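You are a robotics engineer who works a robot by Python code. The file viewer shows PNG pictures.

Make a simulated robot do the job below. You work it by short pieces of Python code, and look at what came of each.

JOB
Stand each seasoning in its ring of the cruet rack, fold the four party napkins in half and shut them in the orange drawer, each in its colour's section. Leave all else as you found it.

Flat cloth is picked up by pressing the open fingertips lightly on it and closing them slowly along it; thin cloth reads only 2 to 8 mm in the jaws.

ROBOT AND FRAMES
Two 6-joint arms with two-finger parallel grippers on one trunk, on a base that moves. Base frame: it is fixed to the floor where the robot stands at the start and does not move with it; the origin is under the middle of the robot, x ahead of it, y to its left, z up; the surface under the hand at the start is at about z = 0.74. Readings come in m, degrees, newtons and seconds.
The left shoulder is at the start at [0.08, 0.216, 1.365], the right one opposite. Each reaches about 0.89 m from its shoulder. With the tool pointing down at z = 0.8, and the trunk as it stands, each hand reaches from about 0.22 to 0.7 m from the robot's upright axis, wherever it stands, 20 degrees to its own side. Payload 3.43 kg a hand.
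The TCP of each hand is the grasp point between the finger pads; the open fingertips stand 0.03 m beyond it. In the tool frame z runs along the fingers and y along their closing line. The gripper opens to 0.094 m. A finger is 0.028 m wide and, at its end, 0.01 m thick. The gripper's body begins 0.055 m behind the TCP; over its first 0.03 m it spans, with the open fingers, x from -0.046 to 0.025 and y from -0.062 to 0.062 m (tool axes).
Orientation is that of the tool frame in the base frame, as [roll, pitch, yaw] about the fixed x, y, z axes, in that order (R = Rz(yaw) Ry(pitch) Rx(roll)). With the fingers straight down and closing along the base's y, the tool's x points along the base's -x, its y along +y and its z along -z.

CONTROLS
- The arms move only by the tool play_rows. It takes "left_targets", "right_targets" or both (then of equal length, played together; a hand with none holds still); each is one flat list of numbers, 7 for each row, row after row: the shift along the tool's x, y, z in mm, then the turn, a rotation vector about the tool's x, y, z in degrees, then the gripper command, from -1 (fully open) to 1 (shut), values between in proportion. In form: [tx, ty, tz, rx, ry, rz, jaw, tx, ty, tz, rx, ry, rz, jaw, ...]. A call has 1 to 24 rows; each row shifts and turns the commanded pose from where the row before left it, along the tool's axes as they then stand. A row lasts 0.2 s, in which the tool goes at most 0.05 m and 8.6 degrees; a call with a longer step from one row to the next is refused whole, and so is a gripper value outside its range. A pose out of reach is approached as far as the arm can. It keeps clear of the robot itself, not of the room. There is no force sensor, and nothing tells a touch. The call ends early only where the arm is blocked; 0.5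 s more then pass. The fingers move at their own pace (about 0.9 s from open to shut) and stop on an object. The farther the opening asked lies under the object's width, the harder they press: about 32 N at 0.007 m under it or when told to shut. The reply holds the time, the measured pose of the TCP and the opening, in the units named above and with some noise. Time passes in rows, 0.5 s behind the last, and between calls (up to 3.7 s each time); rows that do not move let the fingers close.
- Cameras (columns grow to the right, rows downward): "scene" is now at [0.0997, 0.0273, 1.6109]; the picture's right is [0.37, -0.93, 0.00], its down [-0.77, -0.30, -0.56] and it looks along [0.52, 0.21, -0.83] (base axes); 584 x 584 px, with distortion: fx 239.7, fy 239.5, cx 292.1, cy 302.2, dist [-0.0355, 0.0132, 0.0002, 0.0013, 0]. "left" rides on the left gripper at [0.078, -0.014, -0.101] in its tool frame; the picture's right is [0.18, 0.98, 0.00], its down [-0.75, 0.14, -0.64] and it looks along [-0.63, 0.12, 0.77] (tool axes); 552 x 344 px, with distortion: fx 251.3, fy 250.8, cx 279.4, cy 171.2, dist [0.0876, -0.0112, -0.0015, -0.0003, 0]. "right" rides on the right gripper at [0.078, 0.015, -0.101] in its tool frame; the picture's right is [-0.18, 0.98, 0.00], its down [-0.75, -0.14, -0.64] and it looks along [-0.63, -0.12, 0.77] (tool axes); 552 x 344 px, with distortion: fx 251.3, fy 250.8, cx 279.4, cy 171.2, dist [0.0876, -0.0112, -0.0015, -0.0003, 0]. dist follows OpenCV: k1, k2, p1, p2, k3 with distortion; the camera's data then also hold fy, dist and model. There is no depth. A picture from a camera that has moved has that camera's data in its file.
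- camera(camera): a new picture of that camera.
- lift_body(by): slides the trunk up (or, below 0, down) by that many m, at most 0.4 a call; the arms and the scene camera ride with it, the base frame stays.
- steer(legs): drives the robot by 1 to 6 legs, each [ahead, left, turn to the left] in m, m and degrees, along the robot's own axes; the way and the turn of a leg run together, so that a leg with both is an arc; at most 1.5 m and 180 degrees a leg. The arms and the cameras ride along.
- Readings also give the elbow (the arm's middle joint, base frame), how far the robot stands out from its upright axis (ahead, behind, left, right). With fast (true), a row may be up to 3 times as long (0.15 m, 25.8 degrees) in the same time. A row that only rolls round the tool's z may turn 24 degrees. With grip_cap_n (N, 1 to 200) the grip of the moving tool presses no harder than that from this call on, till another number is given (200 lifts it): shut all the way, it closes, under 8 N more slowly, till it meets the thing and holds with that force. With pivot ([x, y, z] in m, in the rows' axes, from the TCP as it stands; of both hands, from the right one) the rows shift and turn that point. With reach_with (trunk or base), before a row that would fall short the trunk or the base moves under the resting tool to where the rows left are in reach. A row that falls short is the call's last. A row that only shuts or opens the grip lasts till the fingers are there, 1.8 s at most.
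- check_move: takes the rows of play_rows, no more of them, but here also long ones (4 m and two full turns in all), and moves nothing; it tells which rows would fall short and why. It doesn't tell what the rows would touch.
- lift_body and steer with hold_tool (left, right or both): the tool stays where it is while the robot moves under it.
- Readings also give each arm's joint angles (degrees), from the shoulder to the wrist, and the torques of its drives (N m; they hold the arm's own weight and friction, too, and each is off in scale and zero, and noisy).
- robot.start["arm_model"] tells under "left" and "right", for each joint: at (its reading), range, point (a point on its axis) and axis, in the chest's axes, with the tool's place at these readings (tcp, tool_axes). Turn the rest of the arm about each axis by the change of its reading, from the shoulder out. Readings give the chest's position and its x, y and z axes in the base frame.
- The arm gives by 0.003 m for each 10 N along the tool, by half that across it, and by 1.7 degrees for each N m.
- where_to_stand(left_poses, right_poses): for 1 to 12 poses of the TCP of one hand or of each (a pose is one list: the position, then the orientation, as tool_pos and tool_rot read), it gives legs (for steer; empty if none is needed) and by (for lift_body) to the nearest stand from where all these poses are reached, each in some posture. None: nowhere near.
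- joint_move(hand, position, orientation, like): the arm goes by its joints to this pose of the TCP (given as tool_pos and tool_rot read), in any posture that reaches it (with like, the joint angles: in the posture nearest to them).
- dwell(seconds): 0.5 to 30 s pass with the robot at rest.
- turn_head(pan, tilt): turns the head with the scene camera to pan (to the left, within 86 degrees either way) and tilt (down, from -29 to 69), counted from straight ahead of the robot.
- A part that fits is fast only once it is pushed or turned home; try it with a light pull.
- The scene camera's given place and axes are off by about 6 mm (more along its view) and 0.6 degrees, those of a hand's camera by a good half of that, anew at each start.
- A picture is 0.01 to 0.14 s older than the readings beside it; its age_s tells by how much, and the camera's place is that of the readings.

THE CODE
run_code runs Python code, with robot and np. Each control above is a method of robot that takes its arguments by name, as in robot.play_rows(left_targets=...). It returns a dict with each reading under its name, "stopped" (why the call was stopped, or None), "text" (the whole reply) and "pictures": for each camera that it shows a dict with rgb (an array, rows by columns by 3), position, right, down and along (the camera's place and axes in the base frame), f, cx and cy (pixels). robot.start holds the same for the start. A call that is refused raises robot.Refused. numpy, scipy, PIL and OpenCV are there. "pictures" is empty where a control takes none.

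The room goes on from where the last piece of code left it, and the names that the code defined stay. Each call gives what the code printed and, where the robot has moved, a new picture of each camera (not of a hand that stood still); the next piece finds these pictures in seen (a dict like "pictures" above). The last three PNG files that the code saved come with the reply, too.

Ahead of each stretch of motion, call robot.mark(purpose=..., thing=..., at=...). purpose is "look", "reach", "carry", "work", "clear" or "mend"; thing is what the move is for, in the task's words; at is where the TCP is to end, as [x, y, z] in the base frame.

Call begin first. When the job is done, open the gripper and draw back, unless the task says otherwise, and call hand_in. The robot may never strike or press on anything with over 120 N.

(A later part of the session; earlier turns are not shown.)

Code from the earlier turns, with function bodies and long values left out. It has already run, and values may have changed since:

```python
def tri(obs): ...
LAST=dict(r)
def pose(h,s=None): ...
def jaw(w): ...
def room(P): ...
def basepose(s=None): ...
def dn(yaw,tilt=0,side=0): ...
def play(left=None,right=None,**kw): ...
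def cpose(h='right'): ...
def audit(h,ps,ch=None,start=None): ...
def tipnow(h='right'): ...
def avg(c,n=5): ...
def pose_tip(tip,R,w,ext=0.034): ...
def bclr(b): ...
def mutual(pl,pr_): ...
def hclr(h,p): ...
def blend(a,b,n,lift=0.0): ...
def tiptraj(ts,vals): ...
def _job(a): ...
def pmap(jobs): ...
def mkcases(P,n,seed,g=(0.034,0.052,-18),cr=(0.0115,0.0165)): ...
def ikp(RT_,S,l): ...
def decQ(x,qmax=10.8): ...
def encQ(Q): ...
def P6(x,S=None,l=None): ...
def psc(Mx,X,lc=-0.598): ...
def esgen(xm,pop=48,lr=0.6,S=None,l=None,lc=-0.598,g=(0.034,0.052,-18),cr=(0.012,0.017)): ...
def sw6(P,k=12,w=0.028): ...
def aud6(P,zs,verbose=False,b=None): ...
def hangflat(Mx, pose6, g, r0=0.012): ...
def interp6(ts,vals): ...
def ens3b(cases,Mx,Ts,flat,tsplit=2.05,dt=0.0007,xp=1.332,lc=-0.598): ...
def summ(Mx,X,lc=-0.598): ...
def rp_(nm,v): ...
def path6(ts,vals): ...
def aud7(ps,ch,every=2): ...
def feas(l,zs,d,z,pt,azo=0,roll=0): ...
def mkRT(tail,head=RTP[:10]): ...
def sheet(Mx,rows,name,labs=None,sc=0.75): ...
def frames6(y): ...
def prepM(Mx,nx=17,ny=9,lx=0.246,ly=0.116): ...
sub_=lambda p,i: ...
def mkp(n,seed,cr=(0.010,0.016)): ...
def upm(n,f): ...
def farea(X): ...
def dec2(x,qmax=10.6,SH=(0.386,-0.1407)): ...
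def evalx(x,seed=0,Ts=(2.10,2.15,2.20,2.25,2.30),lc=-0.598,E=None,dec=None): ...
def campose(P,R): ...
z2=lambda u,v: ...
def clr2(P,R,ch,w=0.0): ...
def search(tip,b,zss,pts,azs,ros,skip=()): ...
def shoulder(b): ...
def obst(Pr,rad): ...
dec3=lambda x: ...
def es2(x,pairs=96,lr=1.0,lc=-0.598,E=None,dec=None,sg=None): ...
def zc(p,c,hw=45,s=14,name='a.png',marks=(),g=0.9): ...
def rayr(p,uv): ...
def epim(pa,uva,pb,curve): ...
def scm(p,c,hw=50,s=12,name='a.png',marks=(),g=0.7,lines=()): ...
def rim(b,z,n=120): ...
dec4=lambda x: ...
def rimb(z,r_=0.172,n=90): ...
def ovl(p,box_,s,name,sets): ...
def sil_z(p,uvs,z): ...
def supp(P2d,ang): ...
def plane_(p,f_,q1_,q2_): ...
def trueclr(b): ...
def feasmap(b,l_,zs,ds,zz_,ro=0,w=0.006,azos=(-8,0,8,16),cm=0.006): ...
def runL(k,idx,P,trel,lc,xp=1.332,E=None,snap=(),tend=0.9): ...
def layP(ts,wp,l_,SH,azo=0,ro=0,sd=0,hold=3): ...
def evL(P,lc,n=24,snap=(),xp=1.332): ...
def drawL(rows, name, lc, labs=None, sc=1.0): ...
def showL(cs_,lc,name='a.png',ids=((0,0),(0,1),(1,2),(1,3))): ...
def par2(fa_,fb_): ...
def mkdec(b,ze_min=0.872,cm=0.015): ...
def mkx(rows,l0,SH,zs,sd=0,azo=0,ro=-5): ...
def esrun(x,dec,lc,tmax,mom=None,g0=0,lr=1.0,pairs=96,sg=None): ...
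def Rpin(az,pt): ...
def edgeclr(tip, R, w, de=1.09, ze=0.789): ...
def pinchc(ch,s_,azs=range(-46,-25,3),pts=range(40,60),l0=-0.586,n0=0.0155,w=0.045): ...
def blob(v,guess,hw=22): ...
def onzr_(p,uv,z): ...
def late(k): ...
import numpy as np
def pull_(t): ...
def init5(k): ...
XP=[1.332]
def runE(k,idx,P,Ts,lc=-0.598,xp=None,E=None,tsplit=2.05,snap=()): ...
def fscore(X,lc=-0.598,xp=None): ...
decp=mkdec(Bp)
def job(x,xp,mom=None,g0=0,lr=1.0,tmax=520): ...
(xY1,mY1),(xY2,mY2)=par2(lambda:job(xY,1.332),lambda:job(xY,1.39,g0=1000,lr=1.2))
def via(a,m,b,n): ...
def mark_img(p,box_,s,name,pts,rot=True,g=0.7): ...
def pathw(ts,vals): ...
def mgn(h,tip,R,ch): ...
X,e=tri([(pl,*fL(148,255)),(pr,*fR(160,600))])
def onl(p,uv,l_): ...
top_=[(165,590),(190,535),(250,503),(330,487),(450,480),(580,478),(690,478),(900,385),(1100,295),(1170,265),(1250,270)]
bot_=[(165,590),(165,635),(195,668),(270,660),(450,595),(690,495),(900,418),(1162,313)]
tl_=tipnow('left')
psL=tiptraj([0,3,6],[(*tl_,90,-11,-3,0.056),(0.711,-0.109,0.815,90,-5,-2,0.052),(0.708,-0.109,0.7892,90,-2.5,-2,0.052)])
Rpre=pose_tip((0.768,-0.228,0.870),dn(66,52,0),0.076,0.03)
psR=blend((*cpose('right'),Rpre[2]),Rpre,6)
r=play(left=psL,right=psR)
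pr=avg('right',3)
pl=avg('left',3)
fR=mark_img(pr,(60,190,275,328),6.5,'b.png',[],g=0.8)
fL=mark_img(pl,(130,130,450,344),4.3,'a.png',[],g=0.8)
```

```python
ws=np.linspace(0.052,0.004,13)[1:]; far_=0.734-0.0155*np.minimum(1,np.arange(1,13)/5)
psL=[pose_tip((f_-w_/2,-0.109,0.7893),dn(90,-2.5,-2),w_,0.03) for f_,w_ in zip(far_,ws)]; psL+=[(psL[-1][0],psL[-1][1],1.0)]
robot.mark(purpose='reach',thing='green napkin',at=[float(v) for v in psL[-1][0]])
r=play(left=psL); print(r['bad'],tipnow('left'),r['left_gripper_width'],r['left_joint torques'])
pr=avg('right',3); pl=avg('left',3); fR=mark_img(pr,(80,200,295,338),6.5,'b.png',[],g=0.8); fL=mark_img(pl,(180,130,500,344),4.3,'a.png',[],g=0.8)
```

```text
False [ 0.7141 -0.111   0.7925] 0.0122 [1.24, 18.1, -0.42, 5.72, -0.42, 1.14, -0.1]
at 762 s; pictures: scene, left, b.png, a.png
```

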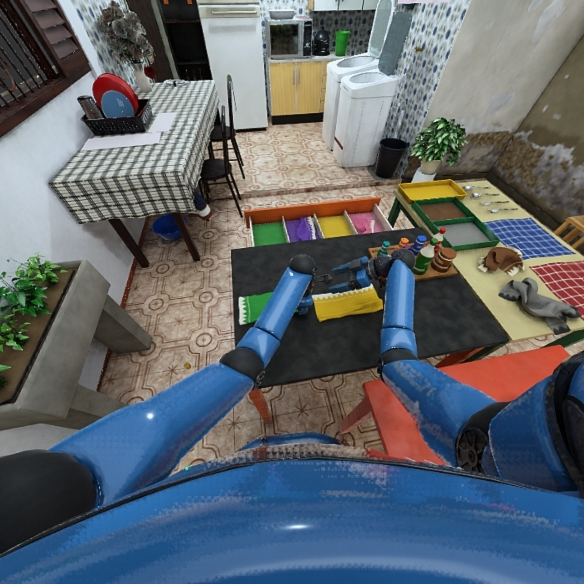

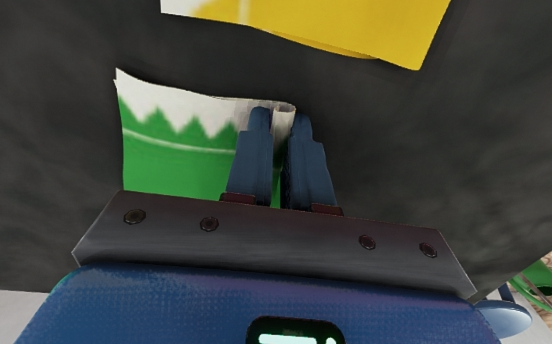

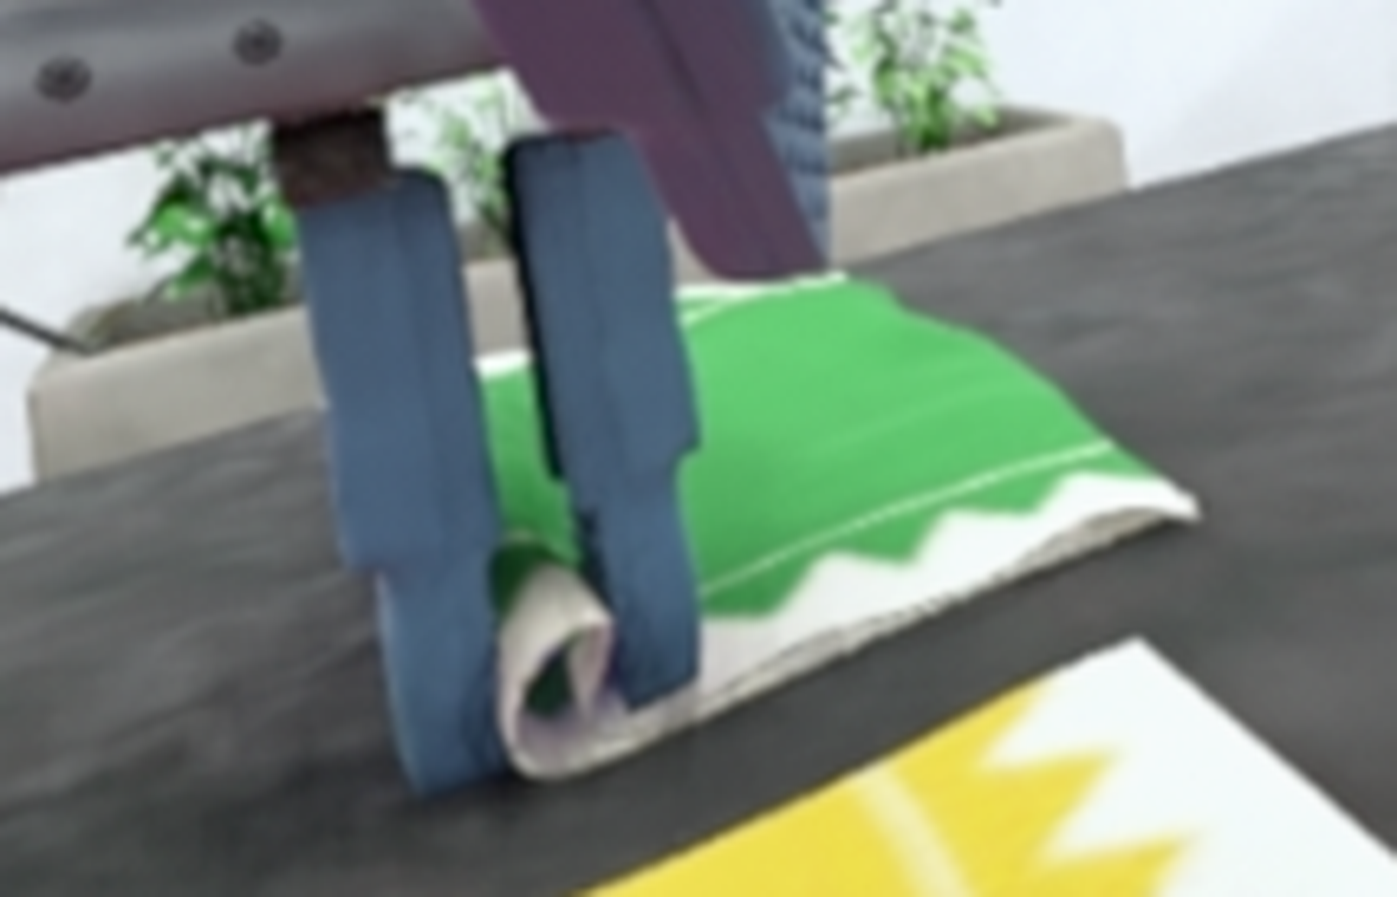

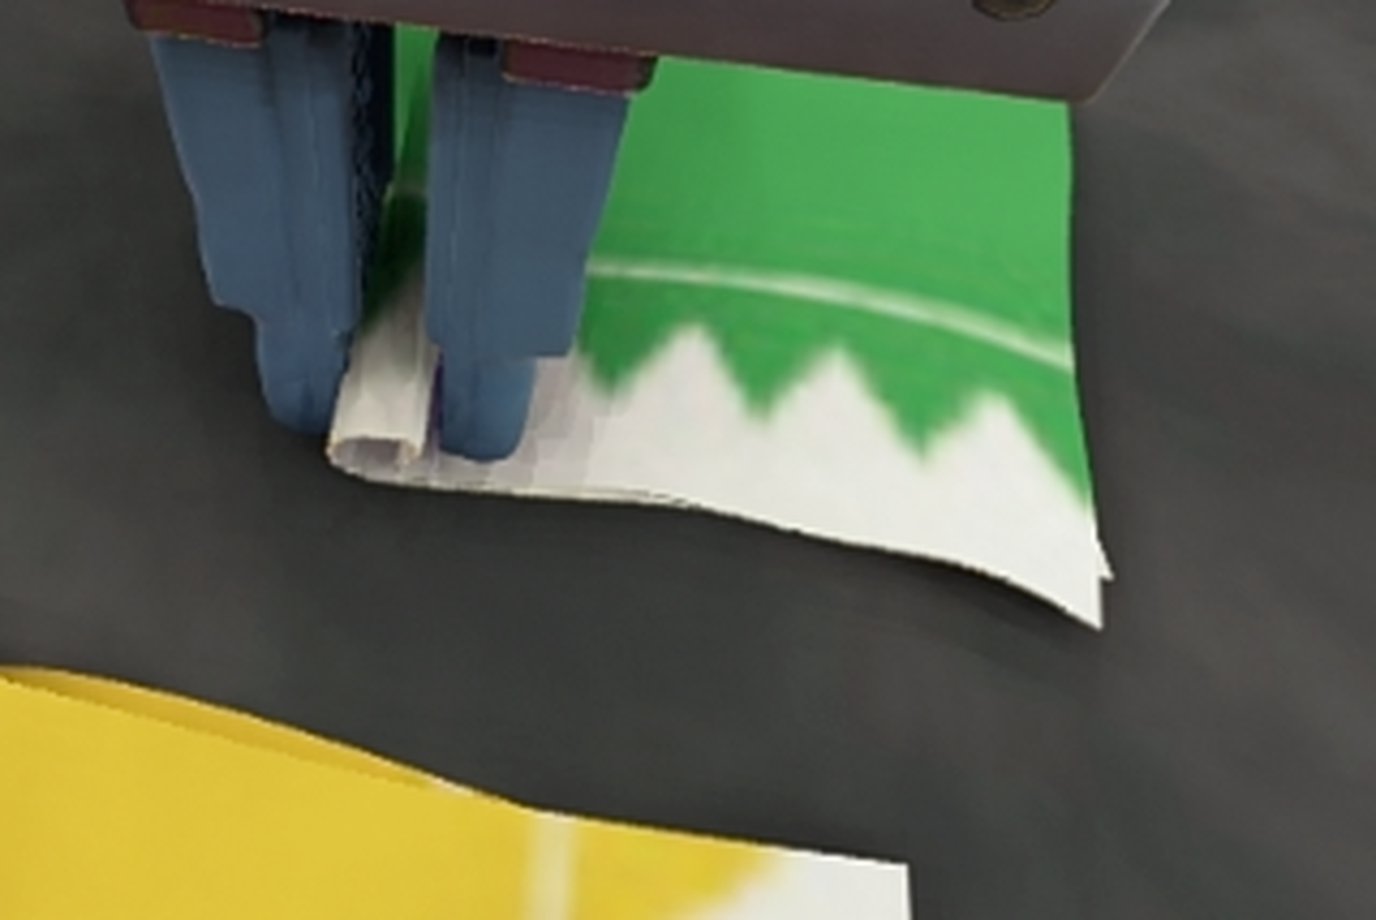

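```python
robot.mark(purpose='carry',thing='green napkin',at=[float(v) for v in pose_tip((0.795,-0.109,0.88),dn(80,-30,-8),0,0.03)[0]])
psL=[pose_tip((d_,-0.109,z_),dn(90,-2.5,-2),0,0.03) for d_,z_ in ((0.7155,0.7915),(0.715,0.7935),(0.715,0.7955),(0.717,0.799),(0.721,0.806))]
r=play(left=psL); print(r['bad'],tipnow('left'),r['left_gripper_width'],r['left_joint torques'])
pr=avg('right',3); pl=avg('left',3); fR=mark_img(pr,(80,200,295,338),6.5,'b.png',[],g=0.8); fL=mark_img(pl,(180,130,500,344),4.3,'a.png',[],g=0.8)
```

```text
False [ 0.7217 -0.1129  0.8024] 0.0115 [-0.33, 20.8, -0.41, 7.34, 0.12, 0.17, -0.03]
at 764 s; pictures: scene, left, b.png, a.png
```

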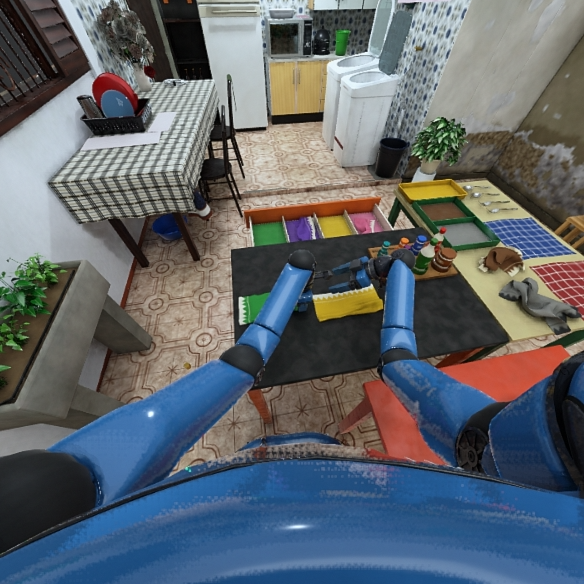

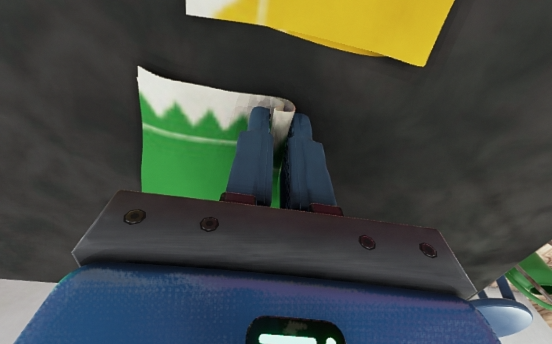

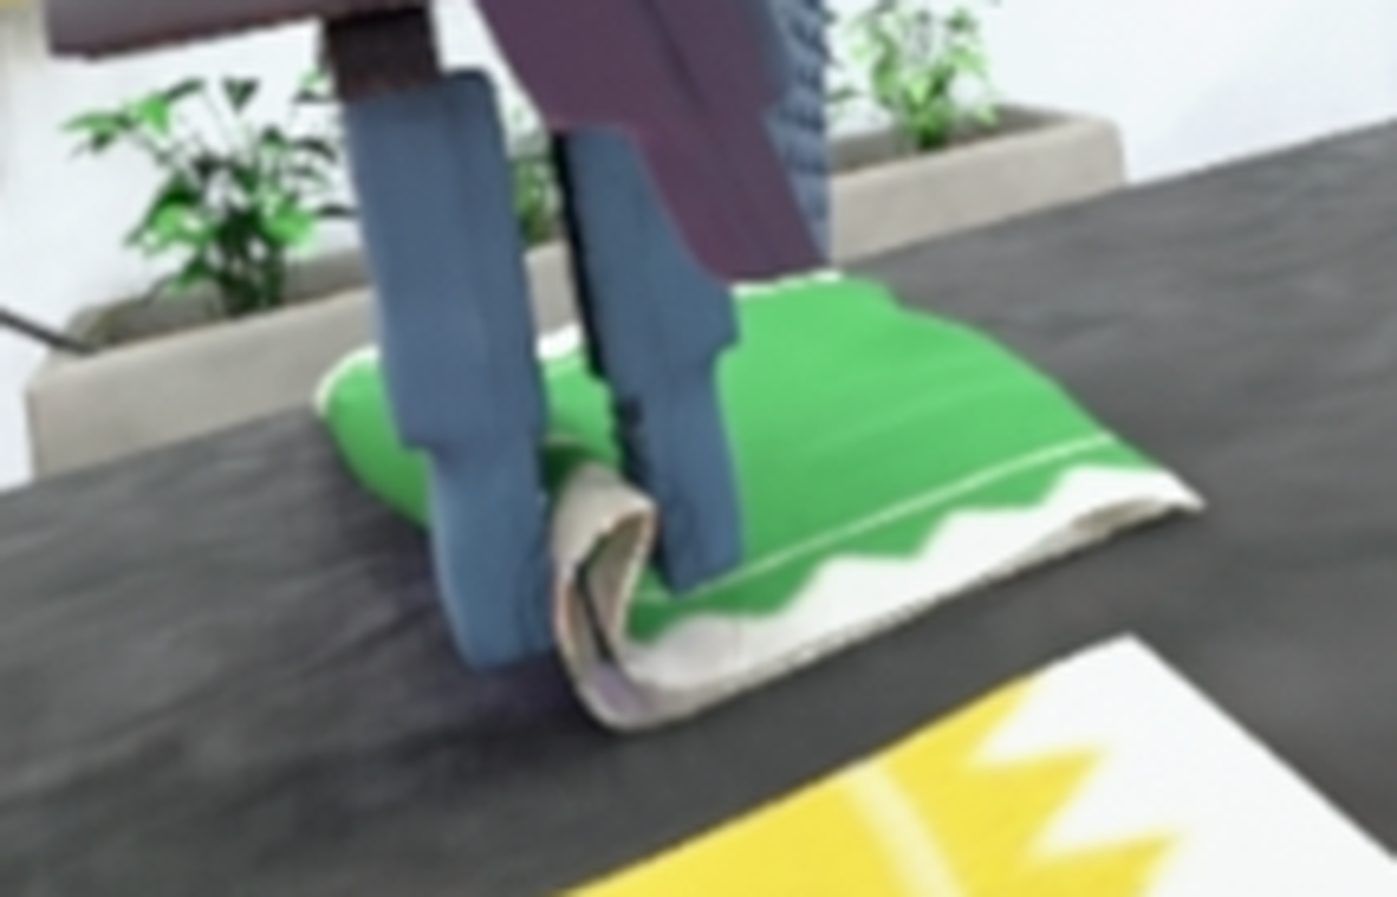

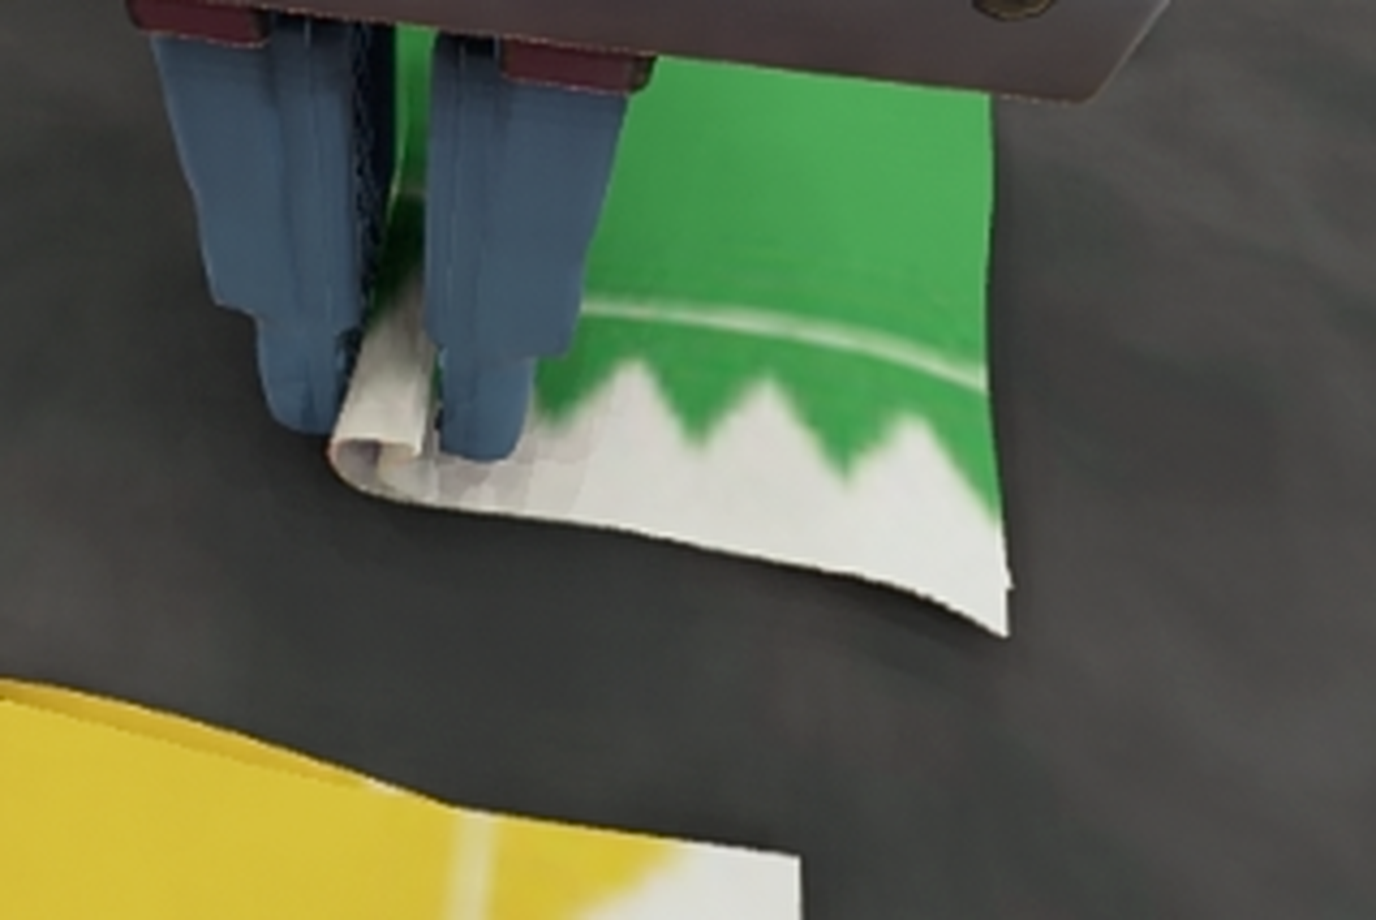

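```python
psL=tiptraj([0,4,8,12],[(0.721,-0.110,0.806,90,-2.5,-2,0),(0.738,-0.108,0.842,87,-11,-4,0),(0.766,-0.106,0.871,83,-22,-6,0),(0.793,-0.105,0.884,79,-30,-8,0)])
audit('left',psL); print(min(mutual(a,Rpre) for a in psL))
r=play(left=psL); print(r['bad'],tipnow('left'),r['left_gripper_width'])
pr=avg('right',3); pl=avg('left',3); sc_=avg('scene',3); fR=mark_img(pr,(110,120,370,330),4.6,'b.png',[],g=0.8); fL=mark_img(pl,(130,130,450,344),4.3,'a.png',[],g=0.8)
fC=mark_img(sc_,(230,255,370,335),10,'c.png',[],rot=False,g=0.8)
```

```text
left 12 rows; step 0.011 m 3.2 deg; margin (15.2, 'q6', 2) end q [-17.  41.   0.  66.  28. -93. 104.]
0.04197467919368758
False [ 0.7933 -0.1094  0.8824] 0.0116
at 767 s; pictures: scene, left, b.png, a.png, c.png
```

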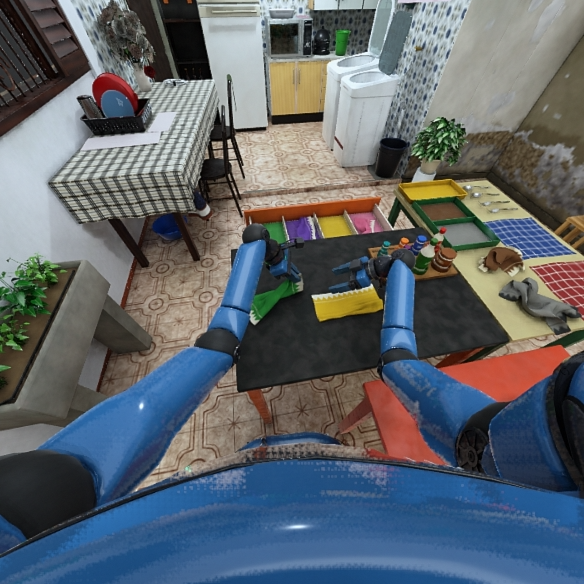

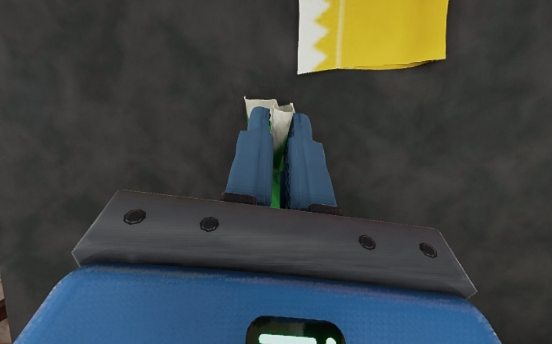

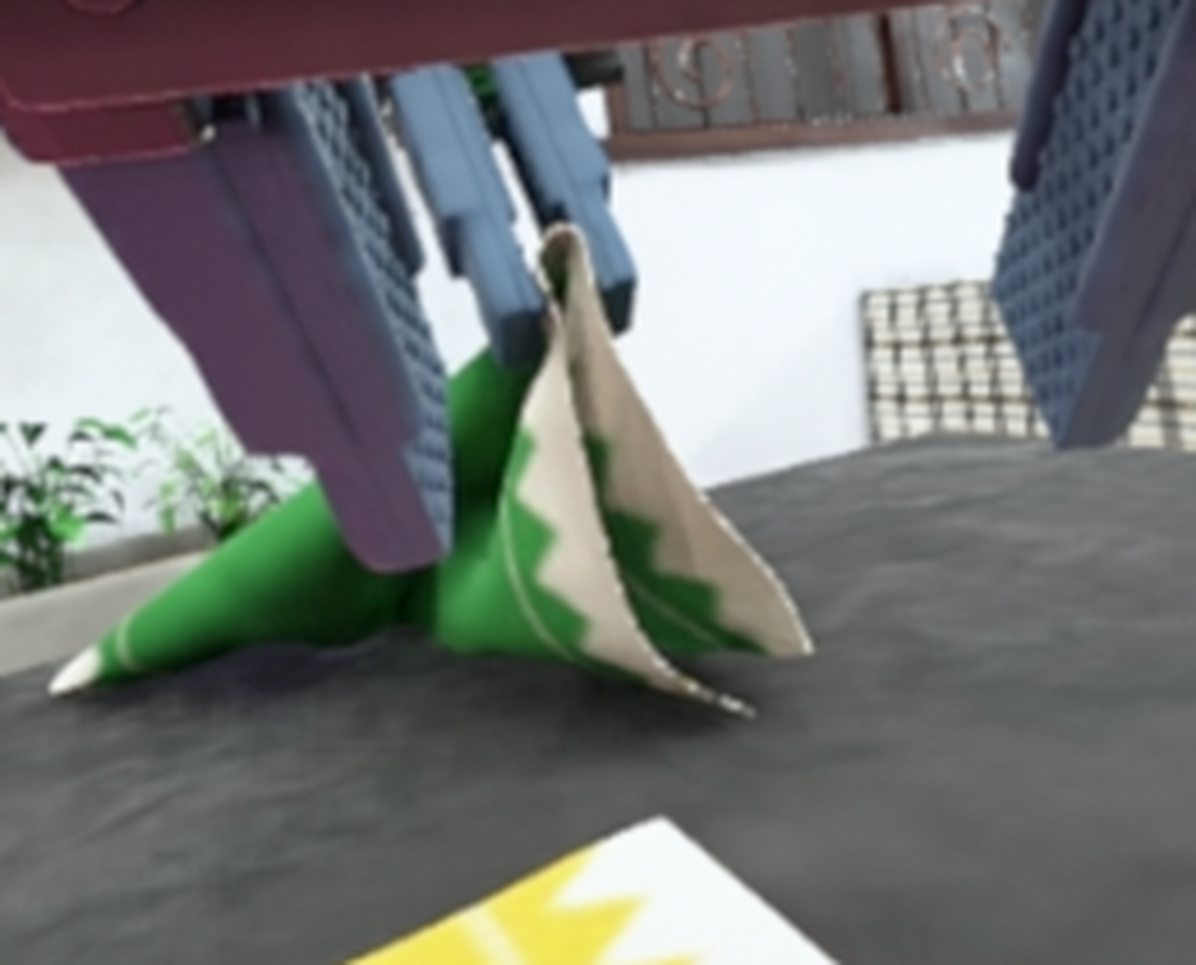

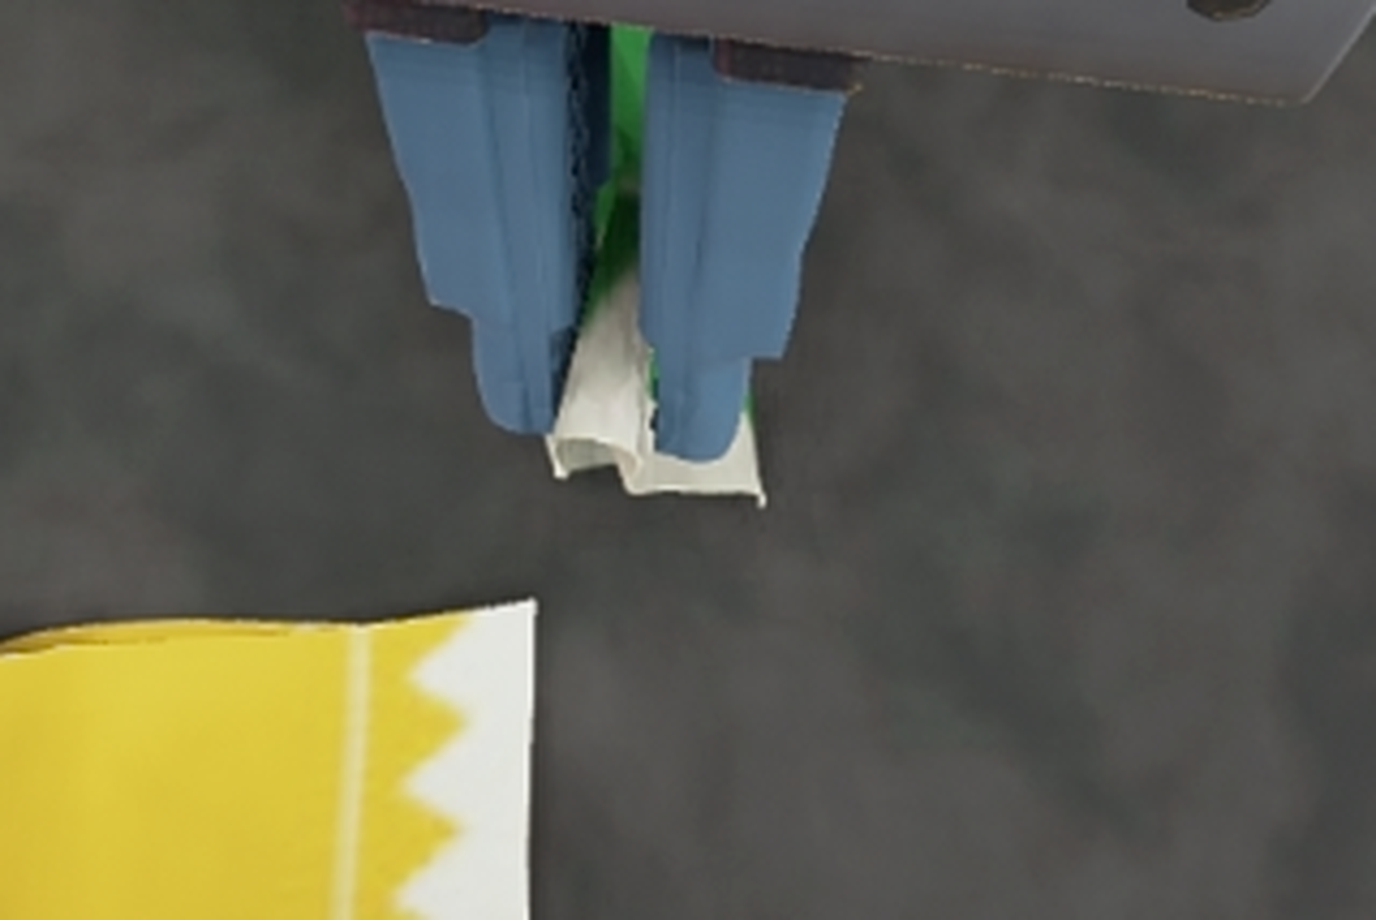

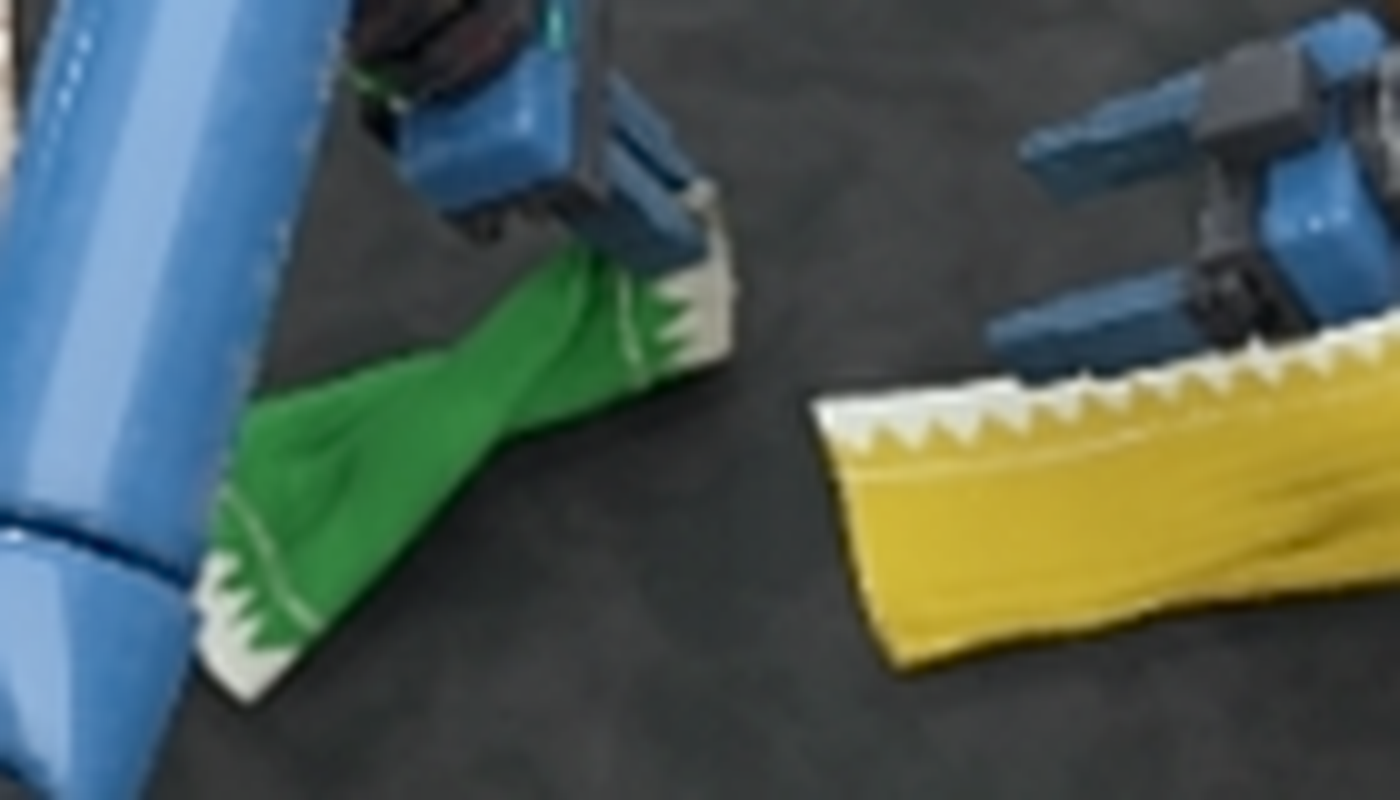

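```python
for nm_,a_,b_,c_ in (('loop',(595,440),(562,228),(703,188)),('near corner',(560,477),(753,715),(730,350)),('far corner',(763,503),(812,655),(735,295))):
    X,e=tri([(pl,*fL(*a_)),(pr,*fR(*b_))]); print(nm_,np.round(room(X),4),e, np.round(room(tri([(sc_,*fC(*c_)),(pr,*fR(*b_))])[0]),4))
for nm_,c_ in (('near',[(562,228),(548,290),(572,390),(600,510),(635,630),(680,675),(753,715)]),('far',[(562,228),(590,270),(620,350),(700,490),(770,570),(812,655)])):
    P_=np.array([onl(pr,fR(*q),-0.129) for q in c_]); print(nm_,np.round(P_[:,[0,2]],4).tolist(),'len',np.round(np.cumsum(np.linalg.norm(np.diff(P_,axis=0),axis=1)),3))
for q,q2_ in (((505,500),(625,300)),((560,655),(643,385))): 
    X,e=tri([(sc_,*fC(*q2_)),(pr,*fR(*q))]); print('line',np.round(room(X),4),e)
```

```text
loop [ 0.7891 -0.1193  0.9048] [array([-0.9, -0.4]), array([ 0.5, -0.1])] [ 0.7906 -0.1167  0.9049]
near corner [ 0.7947 -0.1407  0.7975] [array([-12.1,  -6. ]), array([12.7, -2.9])] [ 0.8098 -0.1345  0.7916]
far corner [ 0.8256 -0.1408  0.8033] [array([0.3, 0.2]), array([-0.3,  0.1])] [ 0.8255 -0.1393  0.8022]
near [[0.7857, 0.9043], [0.7805, 0.8914], [0.7827, 0.8695], [0.7853, 0.8433], [0.7895, 0.8167], [0.7985, 0.8045], [0.8149, 0.7907]] len [0.014 0.036 0.062 0.089 0.104 0.126]
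far [[0.7857, 0.9043], [0.7907, 0.8945], [0.7951, 0.8761], [0.8097, 0.842], [0.8246, 0.8203], [0.8325, 0.7987]] len [0.011 0.03  0.067 0.093 0.116]
line [ 0.7839 -0.0887  0.8476] [array([-0.,  2.]), array([-4.4,  5.1])]
line [ 0.7845 -0.0957  0.8064] [array([0. , 0.1]), array([-0.2,  0.3])]
at 767 s; pictures: none, as the robot has not moved
```

```python
psR=tiptraj([0,4,7],[(0.768,-0.228,0.870,66,52,0,0.076),(0.789,-0.150,0.860,75,56,0,0.072),(0.799,-0.098,0.843,78,58,0,0.066)])
Lc=(*cpose('left'),float(jaw(0.0116))); audit('right',psR)
cl_=[(psR[-1][0],psR[-1][1],float(jaw(w_))) for w_ in (0.05,0.035,0.02,0.006)]
print([round(mutual(Lc,p),3) for p in psR+cl_],[hclr('right',p) for p in psR[-3:]])
Lm=(*pose('left'),Lc[2]); print(round(mutual(Lm,cl_[-1]),4))
```

```text
right 7 rows; step 0.021 m 3.0 deg; margin (9.0, 'q4', 6) end q [  5.  34.   0.  57.  58. -89. -88.]
[np.float64(0.08), np.float64(0.062), np.float64(0.045), np.float64(0.032), np.float64(0.025), np.float64(0.021), np.float64(0.019), np.float64(0.015), np.float64(0.015), np.float64(0.014), np.float64(0.014)] [(0.046, 'table'), (0.038, 'table'), (0.03, 'table')]
0.0107
at 767 s; pictures: none, as the robot has not moved
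```

```python
robot.mark(purpose='reach',thing='green napkin (take over with the right hand)',at=[float(v) for v in psR[-1][0]])
r=play(right=psR); print(r['bad'],tipnow('right'),r['right_gripper_width'],r['left_gripper_width'])
pr=avg('right',3); sc_=avg('scene',3); fR=mark_img(pr,(120,110,420,344),4.2,'b.png',[],g=0.8); fC=mark_img(sc_,(230,255,350,335),11,'c.png',[],rot=False,g=0.8)
```

```text
False [ 0.8001 -0.1003  0.8426] 0.0656 0.0116
at 769 s; pictures: scene, right, b.png, c.png
```

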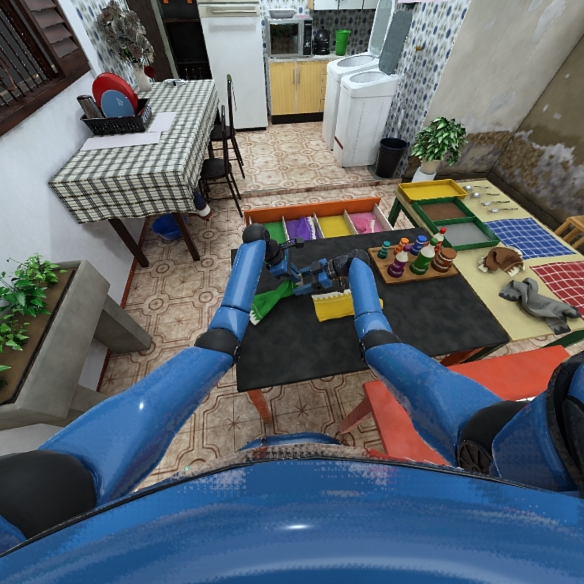

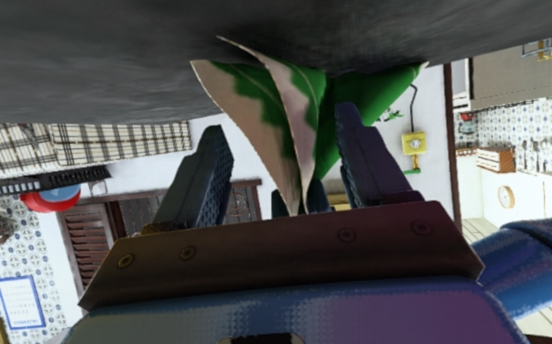

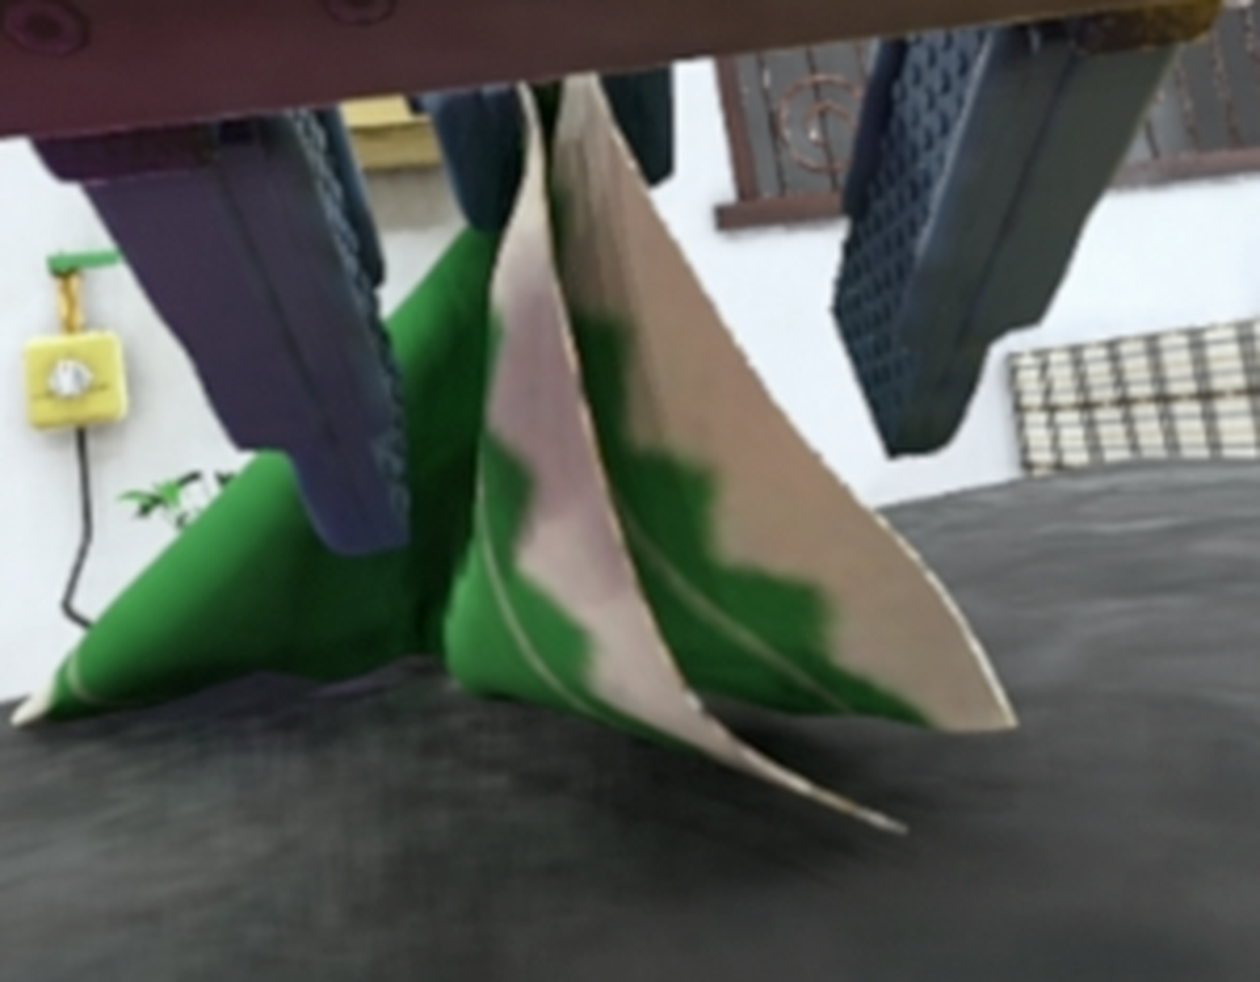

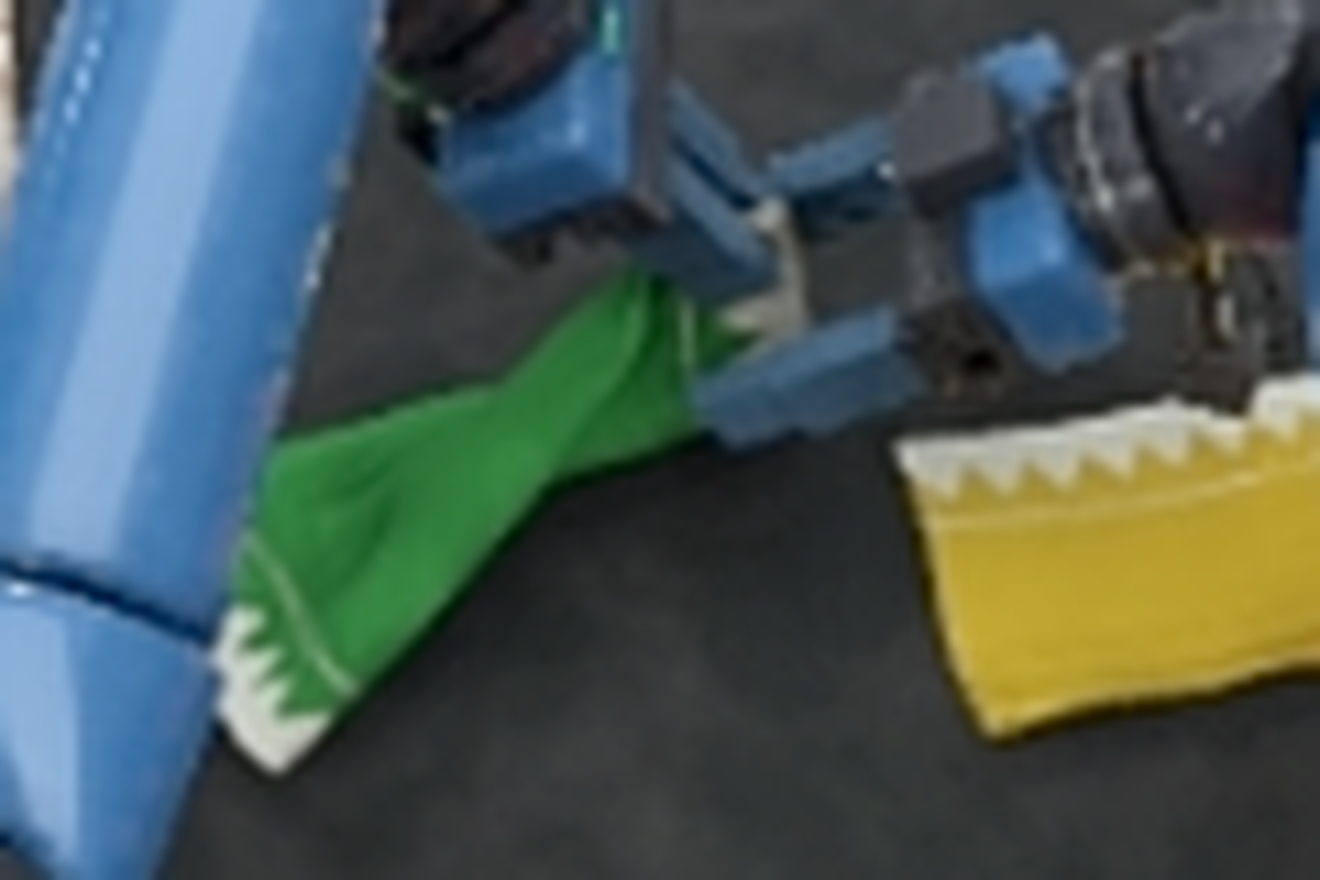

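```python
psR=[pose_tip((0.799-0.003*i_/4,-0.098,0.843),dn(78,58,0),w_,0.03) for i_,w_ in ((1,0.05),(2,0.035),(3,0.022),(4,0.012))]; psR+=[(psR[-1][0],psR[-1][1],1.0)]
r=play(right=psR,grip_cap_n=22); print(r['bad'],tipnow('right'),r['right_gripper_width'],r['left_gripper_width'],r['t'])
pr=avg('right',3); fR=mark_img(pr,(120,110,420,344),4.2,'b.png',[],g=0.8)
```

```text
False [ 0.7955 -0.1007  0.8427] 0.0065 0.0116 772.7
at 773 s; pictures: scene, right, b.png
```

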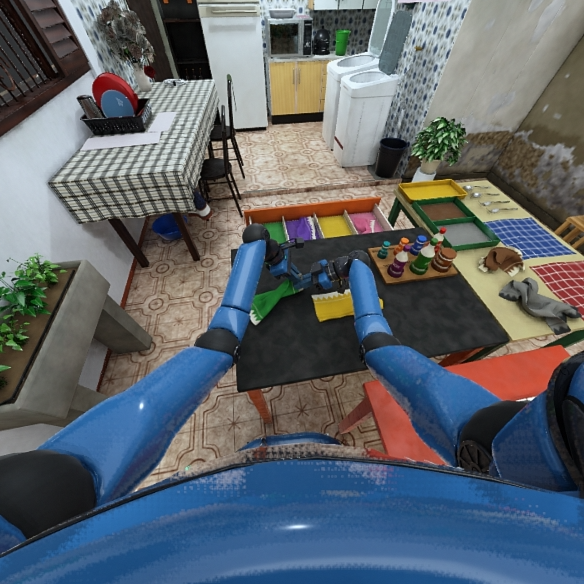

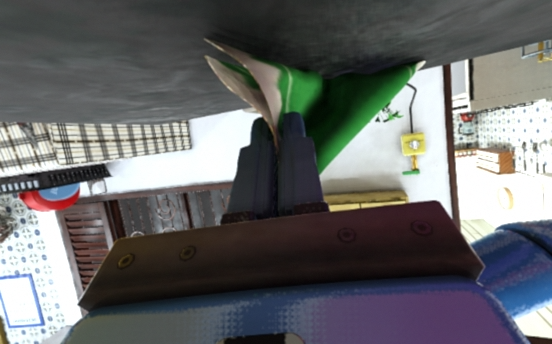

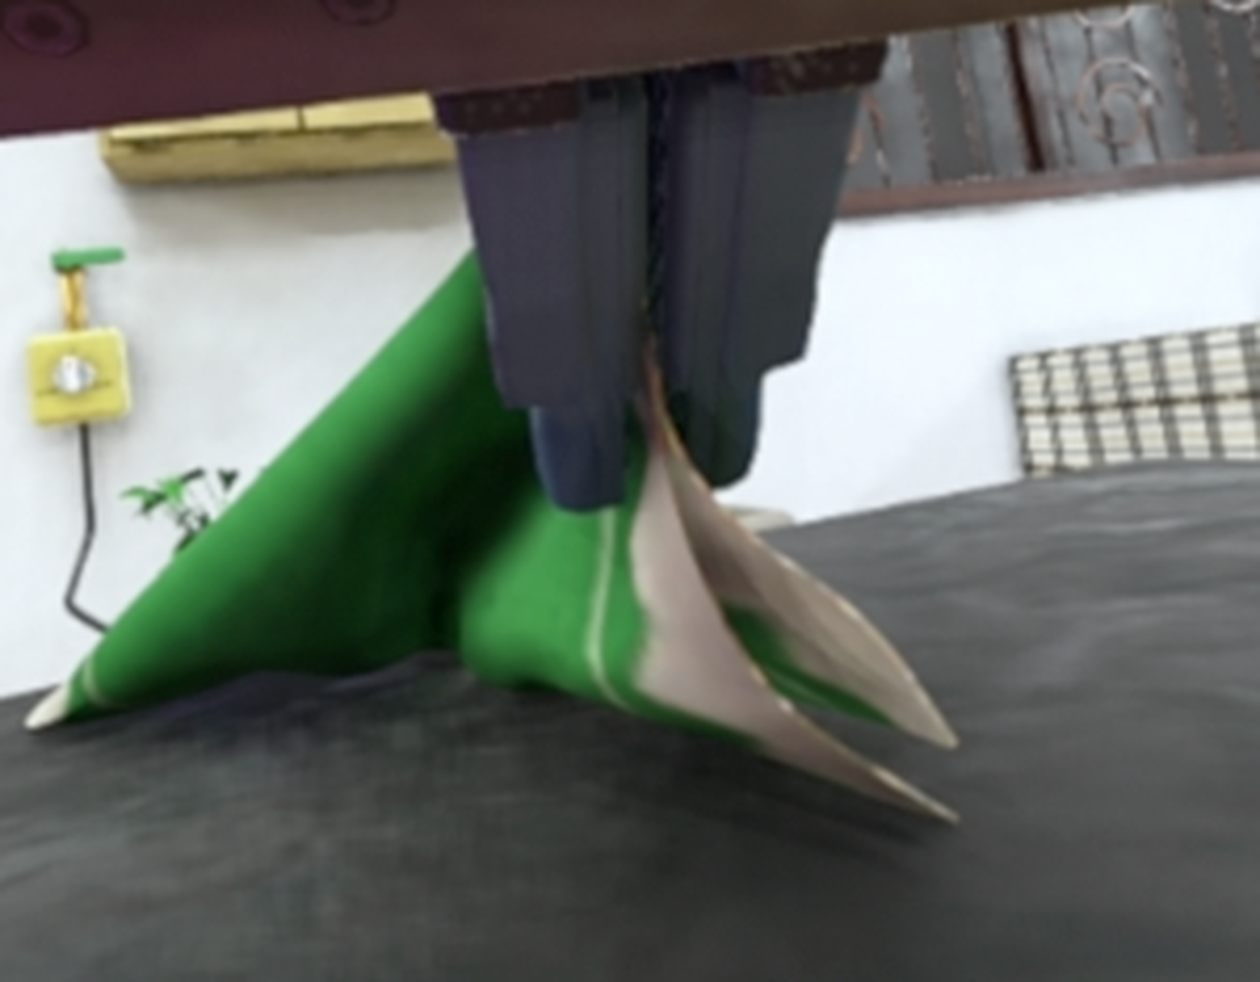

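```python
XP[0]=1.403
BY=(0.194,-0.0225,38.3); BG=(0.185,-0.012,36.0); SHY=shoulder(BY); SHG=shoulder(BG); decY=mkdec(BY); decG=mkdec(BG); print(SHY,SHG,bclr(BY),bclr(BG))
PY2=decp(xY2)[0]; print(np.round(PY2.T,3),np.round(xY2[42:],3))
xY3=xY2.copy(); xG3=mkx(PY2[:,[0,2,4]]+[0.01,0,2],-0.062,SHG,xY2[46]+0.015,sd=2,azo=-6,ro=xY2[45]); print(np.round(decG(xG3)[0].T,3),decG(xG3)[1])
(xG3,mG3),(xY3,mY3)=par2(lambda:esrun(xG3,decG,-0.058,520,lr=1.1),lambda:esrun(xY3,decY,-0.418,520,g0=1000,lr=0.9))
```

```text
[ 0.39031149 -0.1423179 ] [ 0.37634484 -0.1395997 ] 0.030803476334887142 0.03715771001395454
[[  1.067   1.105   1.144   1.128   1.086   1.083   1.131   1.111   1.071
    1.083   1.123   1.148   1.129   1.104]
 [ -0.417  -0.417  -0.418  -0.418  -0.417  -0.417  -0.418  -0.417  -0.417
   -0.417  -0.418  -0.418  -0.418  -0.417]
 [  1.131   1.153   1.172   1.2     1.185   1.226   1.193   1.173   1.116
    1.125   1.069   1.149   1.034   1.002]
 [-20.66  -19.598 -18.623 -19.027 -20.128 -20.197 -18.94  -19.454 -20.546
  -20.206 -19.143 -18.536 -18.99  -19.637]
 [ 42.357  36.323  30.981  28.297  32.79   32.094  31.642  33.527  42.409
   47.597  48.248  31.783  44.924  52.419]
 [-21.501 -21.501 -21.501 -21.501 -21.501 -21.501 -21.501 -21.501 -21.501
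  -21.501 -21.501 -21.501 -21.501 -21.501]] [ -0.417  -0.856   1.546 -21.501   1.126]
[[ 1.0770e+00  1.1150e+00  1.1540e+00  1.1380e+00  1.0960e+00  1.0930e+00
   1.1410e+00  1.1210e+00  1.0810e+00  1.0930e+00  1.1320e+00  1.1570e+00
   1.1390e+00  1.1140e+00]
 [-6.3000e-02 -6.2000e-02 -6.0000e-02 -6.1000e-02 -6.2000e-02 -6.3000e-02
  -6.1000e-02 -6.2000e-02 -6.3000e-02 -6.3000e-02 -6.1000e-02 -6.0000e-02
  -6.1000e-02 -6.2000e-02]
 [ 1.1310e+00  1.1530e+00  1.1720e+00  1.2000e+00  1.1850e+00  1.2260e+00
   1.1920e+00  1.1730e+00  1.1160e+00  1.1250e+00  1.0680e+00  1.1480e+00
   1.0340e+00  1.0020e+00]
 [ 2.2700e-01  8.0000e-03 -1.9100e-01 -1.0900e-01  1.1700e-01  1.3200e-01
  -1.2300e-01 -2.1000e-02  2.0400e-01  1.3300e-01 -7.9000e-02 -2.0600e-01
  -1.1600e-01  1.6000e-02]
 [ 4.4357e+01  3.8323e+01  3.2981e+01  3.0297e+01  3.4723e+01  3.4094e+01
   3.3957e+01  3.5527e+01  4.4409e+01  4.9597e+01  5.0579e+01  3.4040e+01
   4.6924e+01  5.4419e+01]
 [-2.1501e+01 -2.1501e+01 -2.1501e+01 -2.1501e+01 -2.1501e+01 -2.1501e+01
  -2.1501e+01 -2.1501e+01 -2.1501e+01 -2.1501e+01 -2.1501e+01 -2.1501e+01
  -2.1501e+01 -2.1501e+01]] 0.0
0.84 0.80 0.87 0.82 0.88 0.84 0.86 0.86 0.86 0.86 0.88 0.85 0.86 0.84 0.89 0.85 0.88 0.86 0.86 0.84 0.86 0.85 
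| 0.87 0.84 0.88 0.87 0.87 0.87 0.88 0.86 0.90 0.88 0.87 0.86 0.89 0.88 0.90 0.83 0.88 0.86 0.89 0.86 0.90 0.87
at 773 s; pictures: none, as the robot has not moved
```

```python
print(LAST['t'], basepose(), tipnow('right'), LAST['right_gripper_width'], LAST['left_gripper_width'])
Ts_=(2.04,2.10,2.16,2.22,2.28,2.34,2.40)
oG,oY=par2(lambda:evalx(xG3,dec=decG,lc=-0.058,Ts=Ts_),lambda:evalx(xY3,dec=decY,lc=-0.418,Ts=Ts_))
np.set_printoptions(suppress=True,linewidth=170)
print(np.round(decG(xG3)[0].T,3),np.round(xG3[42:],3)); print(np.round(decY(xY3)[0].T,3),np.round(xY3[42:],3))
```

```text
772.7 [ 0.1531  0.0273 -4.9   ] [ 0.7955 -0.1007  0.8427] 0.0065 0.0116
p [0.72 0.91 0.94 0.96 0.96 0.63 0.15] area [0.8  0.92 0.95 0.97 0.97 0.74 0.39] l -0.056+-0.011 yaw 5.0 out 0.00 hit 0.000

| p [0.77 0.93 0.94 0.96 0.95 0.67 0.15] area [0.83 0.94 0.95 0.97 0.97 0.77 0.41] l -0.416+-0.011 yaw -1.8 out 0.00 hit 0.000

[[  1.074   1.114   1.152   1.139   1.099   1.093   1.139   1.121   1.086   1.1     1.139   1.158   1.136   1.106]
 [ -0.068  -0.067  -0.066  -0.066  -0.068  -0.068  -0.067  -0.067  -0.068  -0.068  -0.067  -0.066  -0.067  -0.067]
 [  1.117   1.148   1.174   1.203   1.192   1.239   1.205   1.172   1.105   1.12    1.078   1.177   1.058   1.003]
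 [ -3.487  -3.708  -3.899  -3.836  -3.629  -3.598  -3.835  -3.747  -3.555  -3.635  -3.835  -3.93   -3.822  -3.669]
 [ 47.141  39.639  33.367  29.902  33.424  31.838  32.736  36.266  45.714  49.574  48.87   29.987  44.794  55.924]
 [-22.984 -22.984 -22.984 -22.984 -22.984 -22.984 -22.984 -22.984 -22.984 -22.984 -22.984 -22.984 -22.984 -22.984]] [ -0.067   1.693  -9.313 -22.984   1.14 ]
[[  1.061   1.095   1.135   1.121   1.078   1.075   1.123   1.105   1.065   1.082   1.122   1.144   1.126   1.099]
 [ -0.418  -0.419  -0.419  -0.419  -0.419  -0.419  -0.419  -0.419  -0.418  -0.419  -0.419  -0.419  -0.419  -0.419]
 [  1.125   1.152   1.172   1.194   1.177   1.222   1.194   1.173   1.115   1.133   1.078   1.165   1.05    1.003]
 [-22.16  -21.196 -20.171 -20.527 -21.671 -21.747 -20.466 -20.922 -22.023 -21.548 -20.488 -19.95  -20.381 -21.084]
 [ 42.903  36.989  31.713  29.57   34.101  33.027  32.325  33.761  42.839  46.188  46.524  29.252  42.255  51.738]
 [-20.407 -20.407 -20.407 -20.407 -20.407 -20.407 -20.407 -20.407 -20.407 -20.407 -20.407 -20.407 -20.407 -20.407]] [ -0.419  -0.572   0.226 -20.407   1.128]
at 773 s; pictures: none, as the robot has not moved
```

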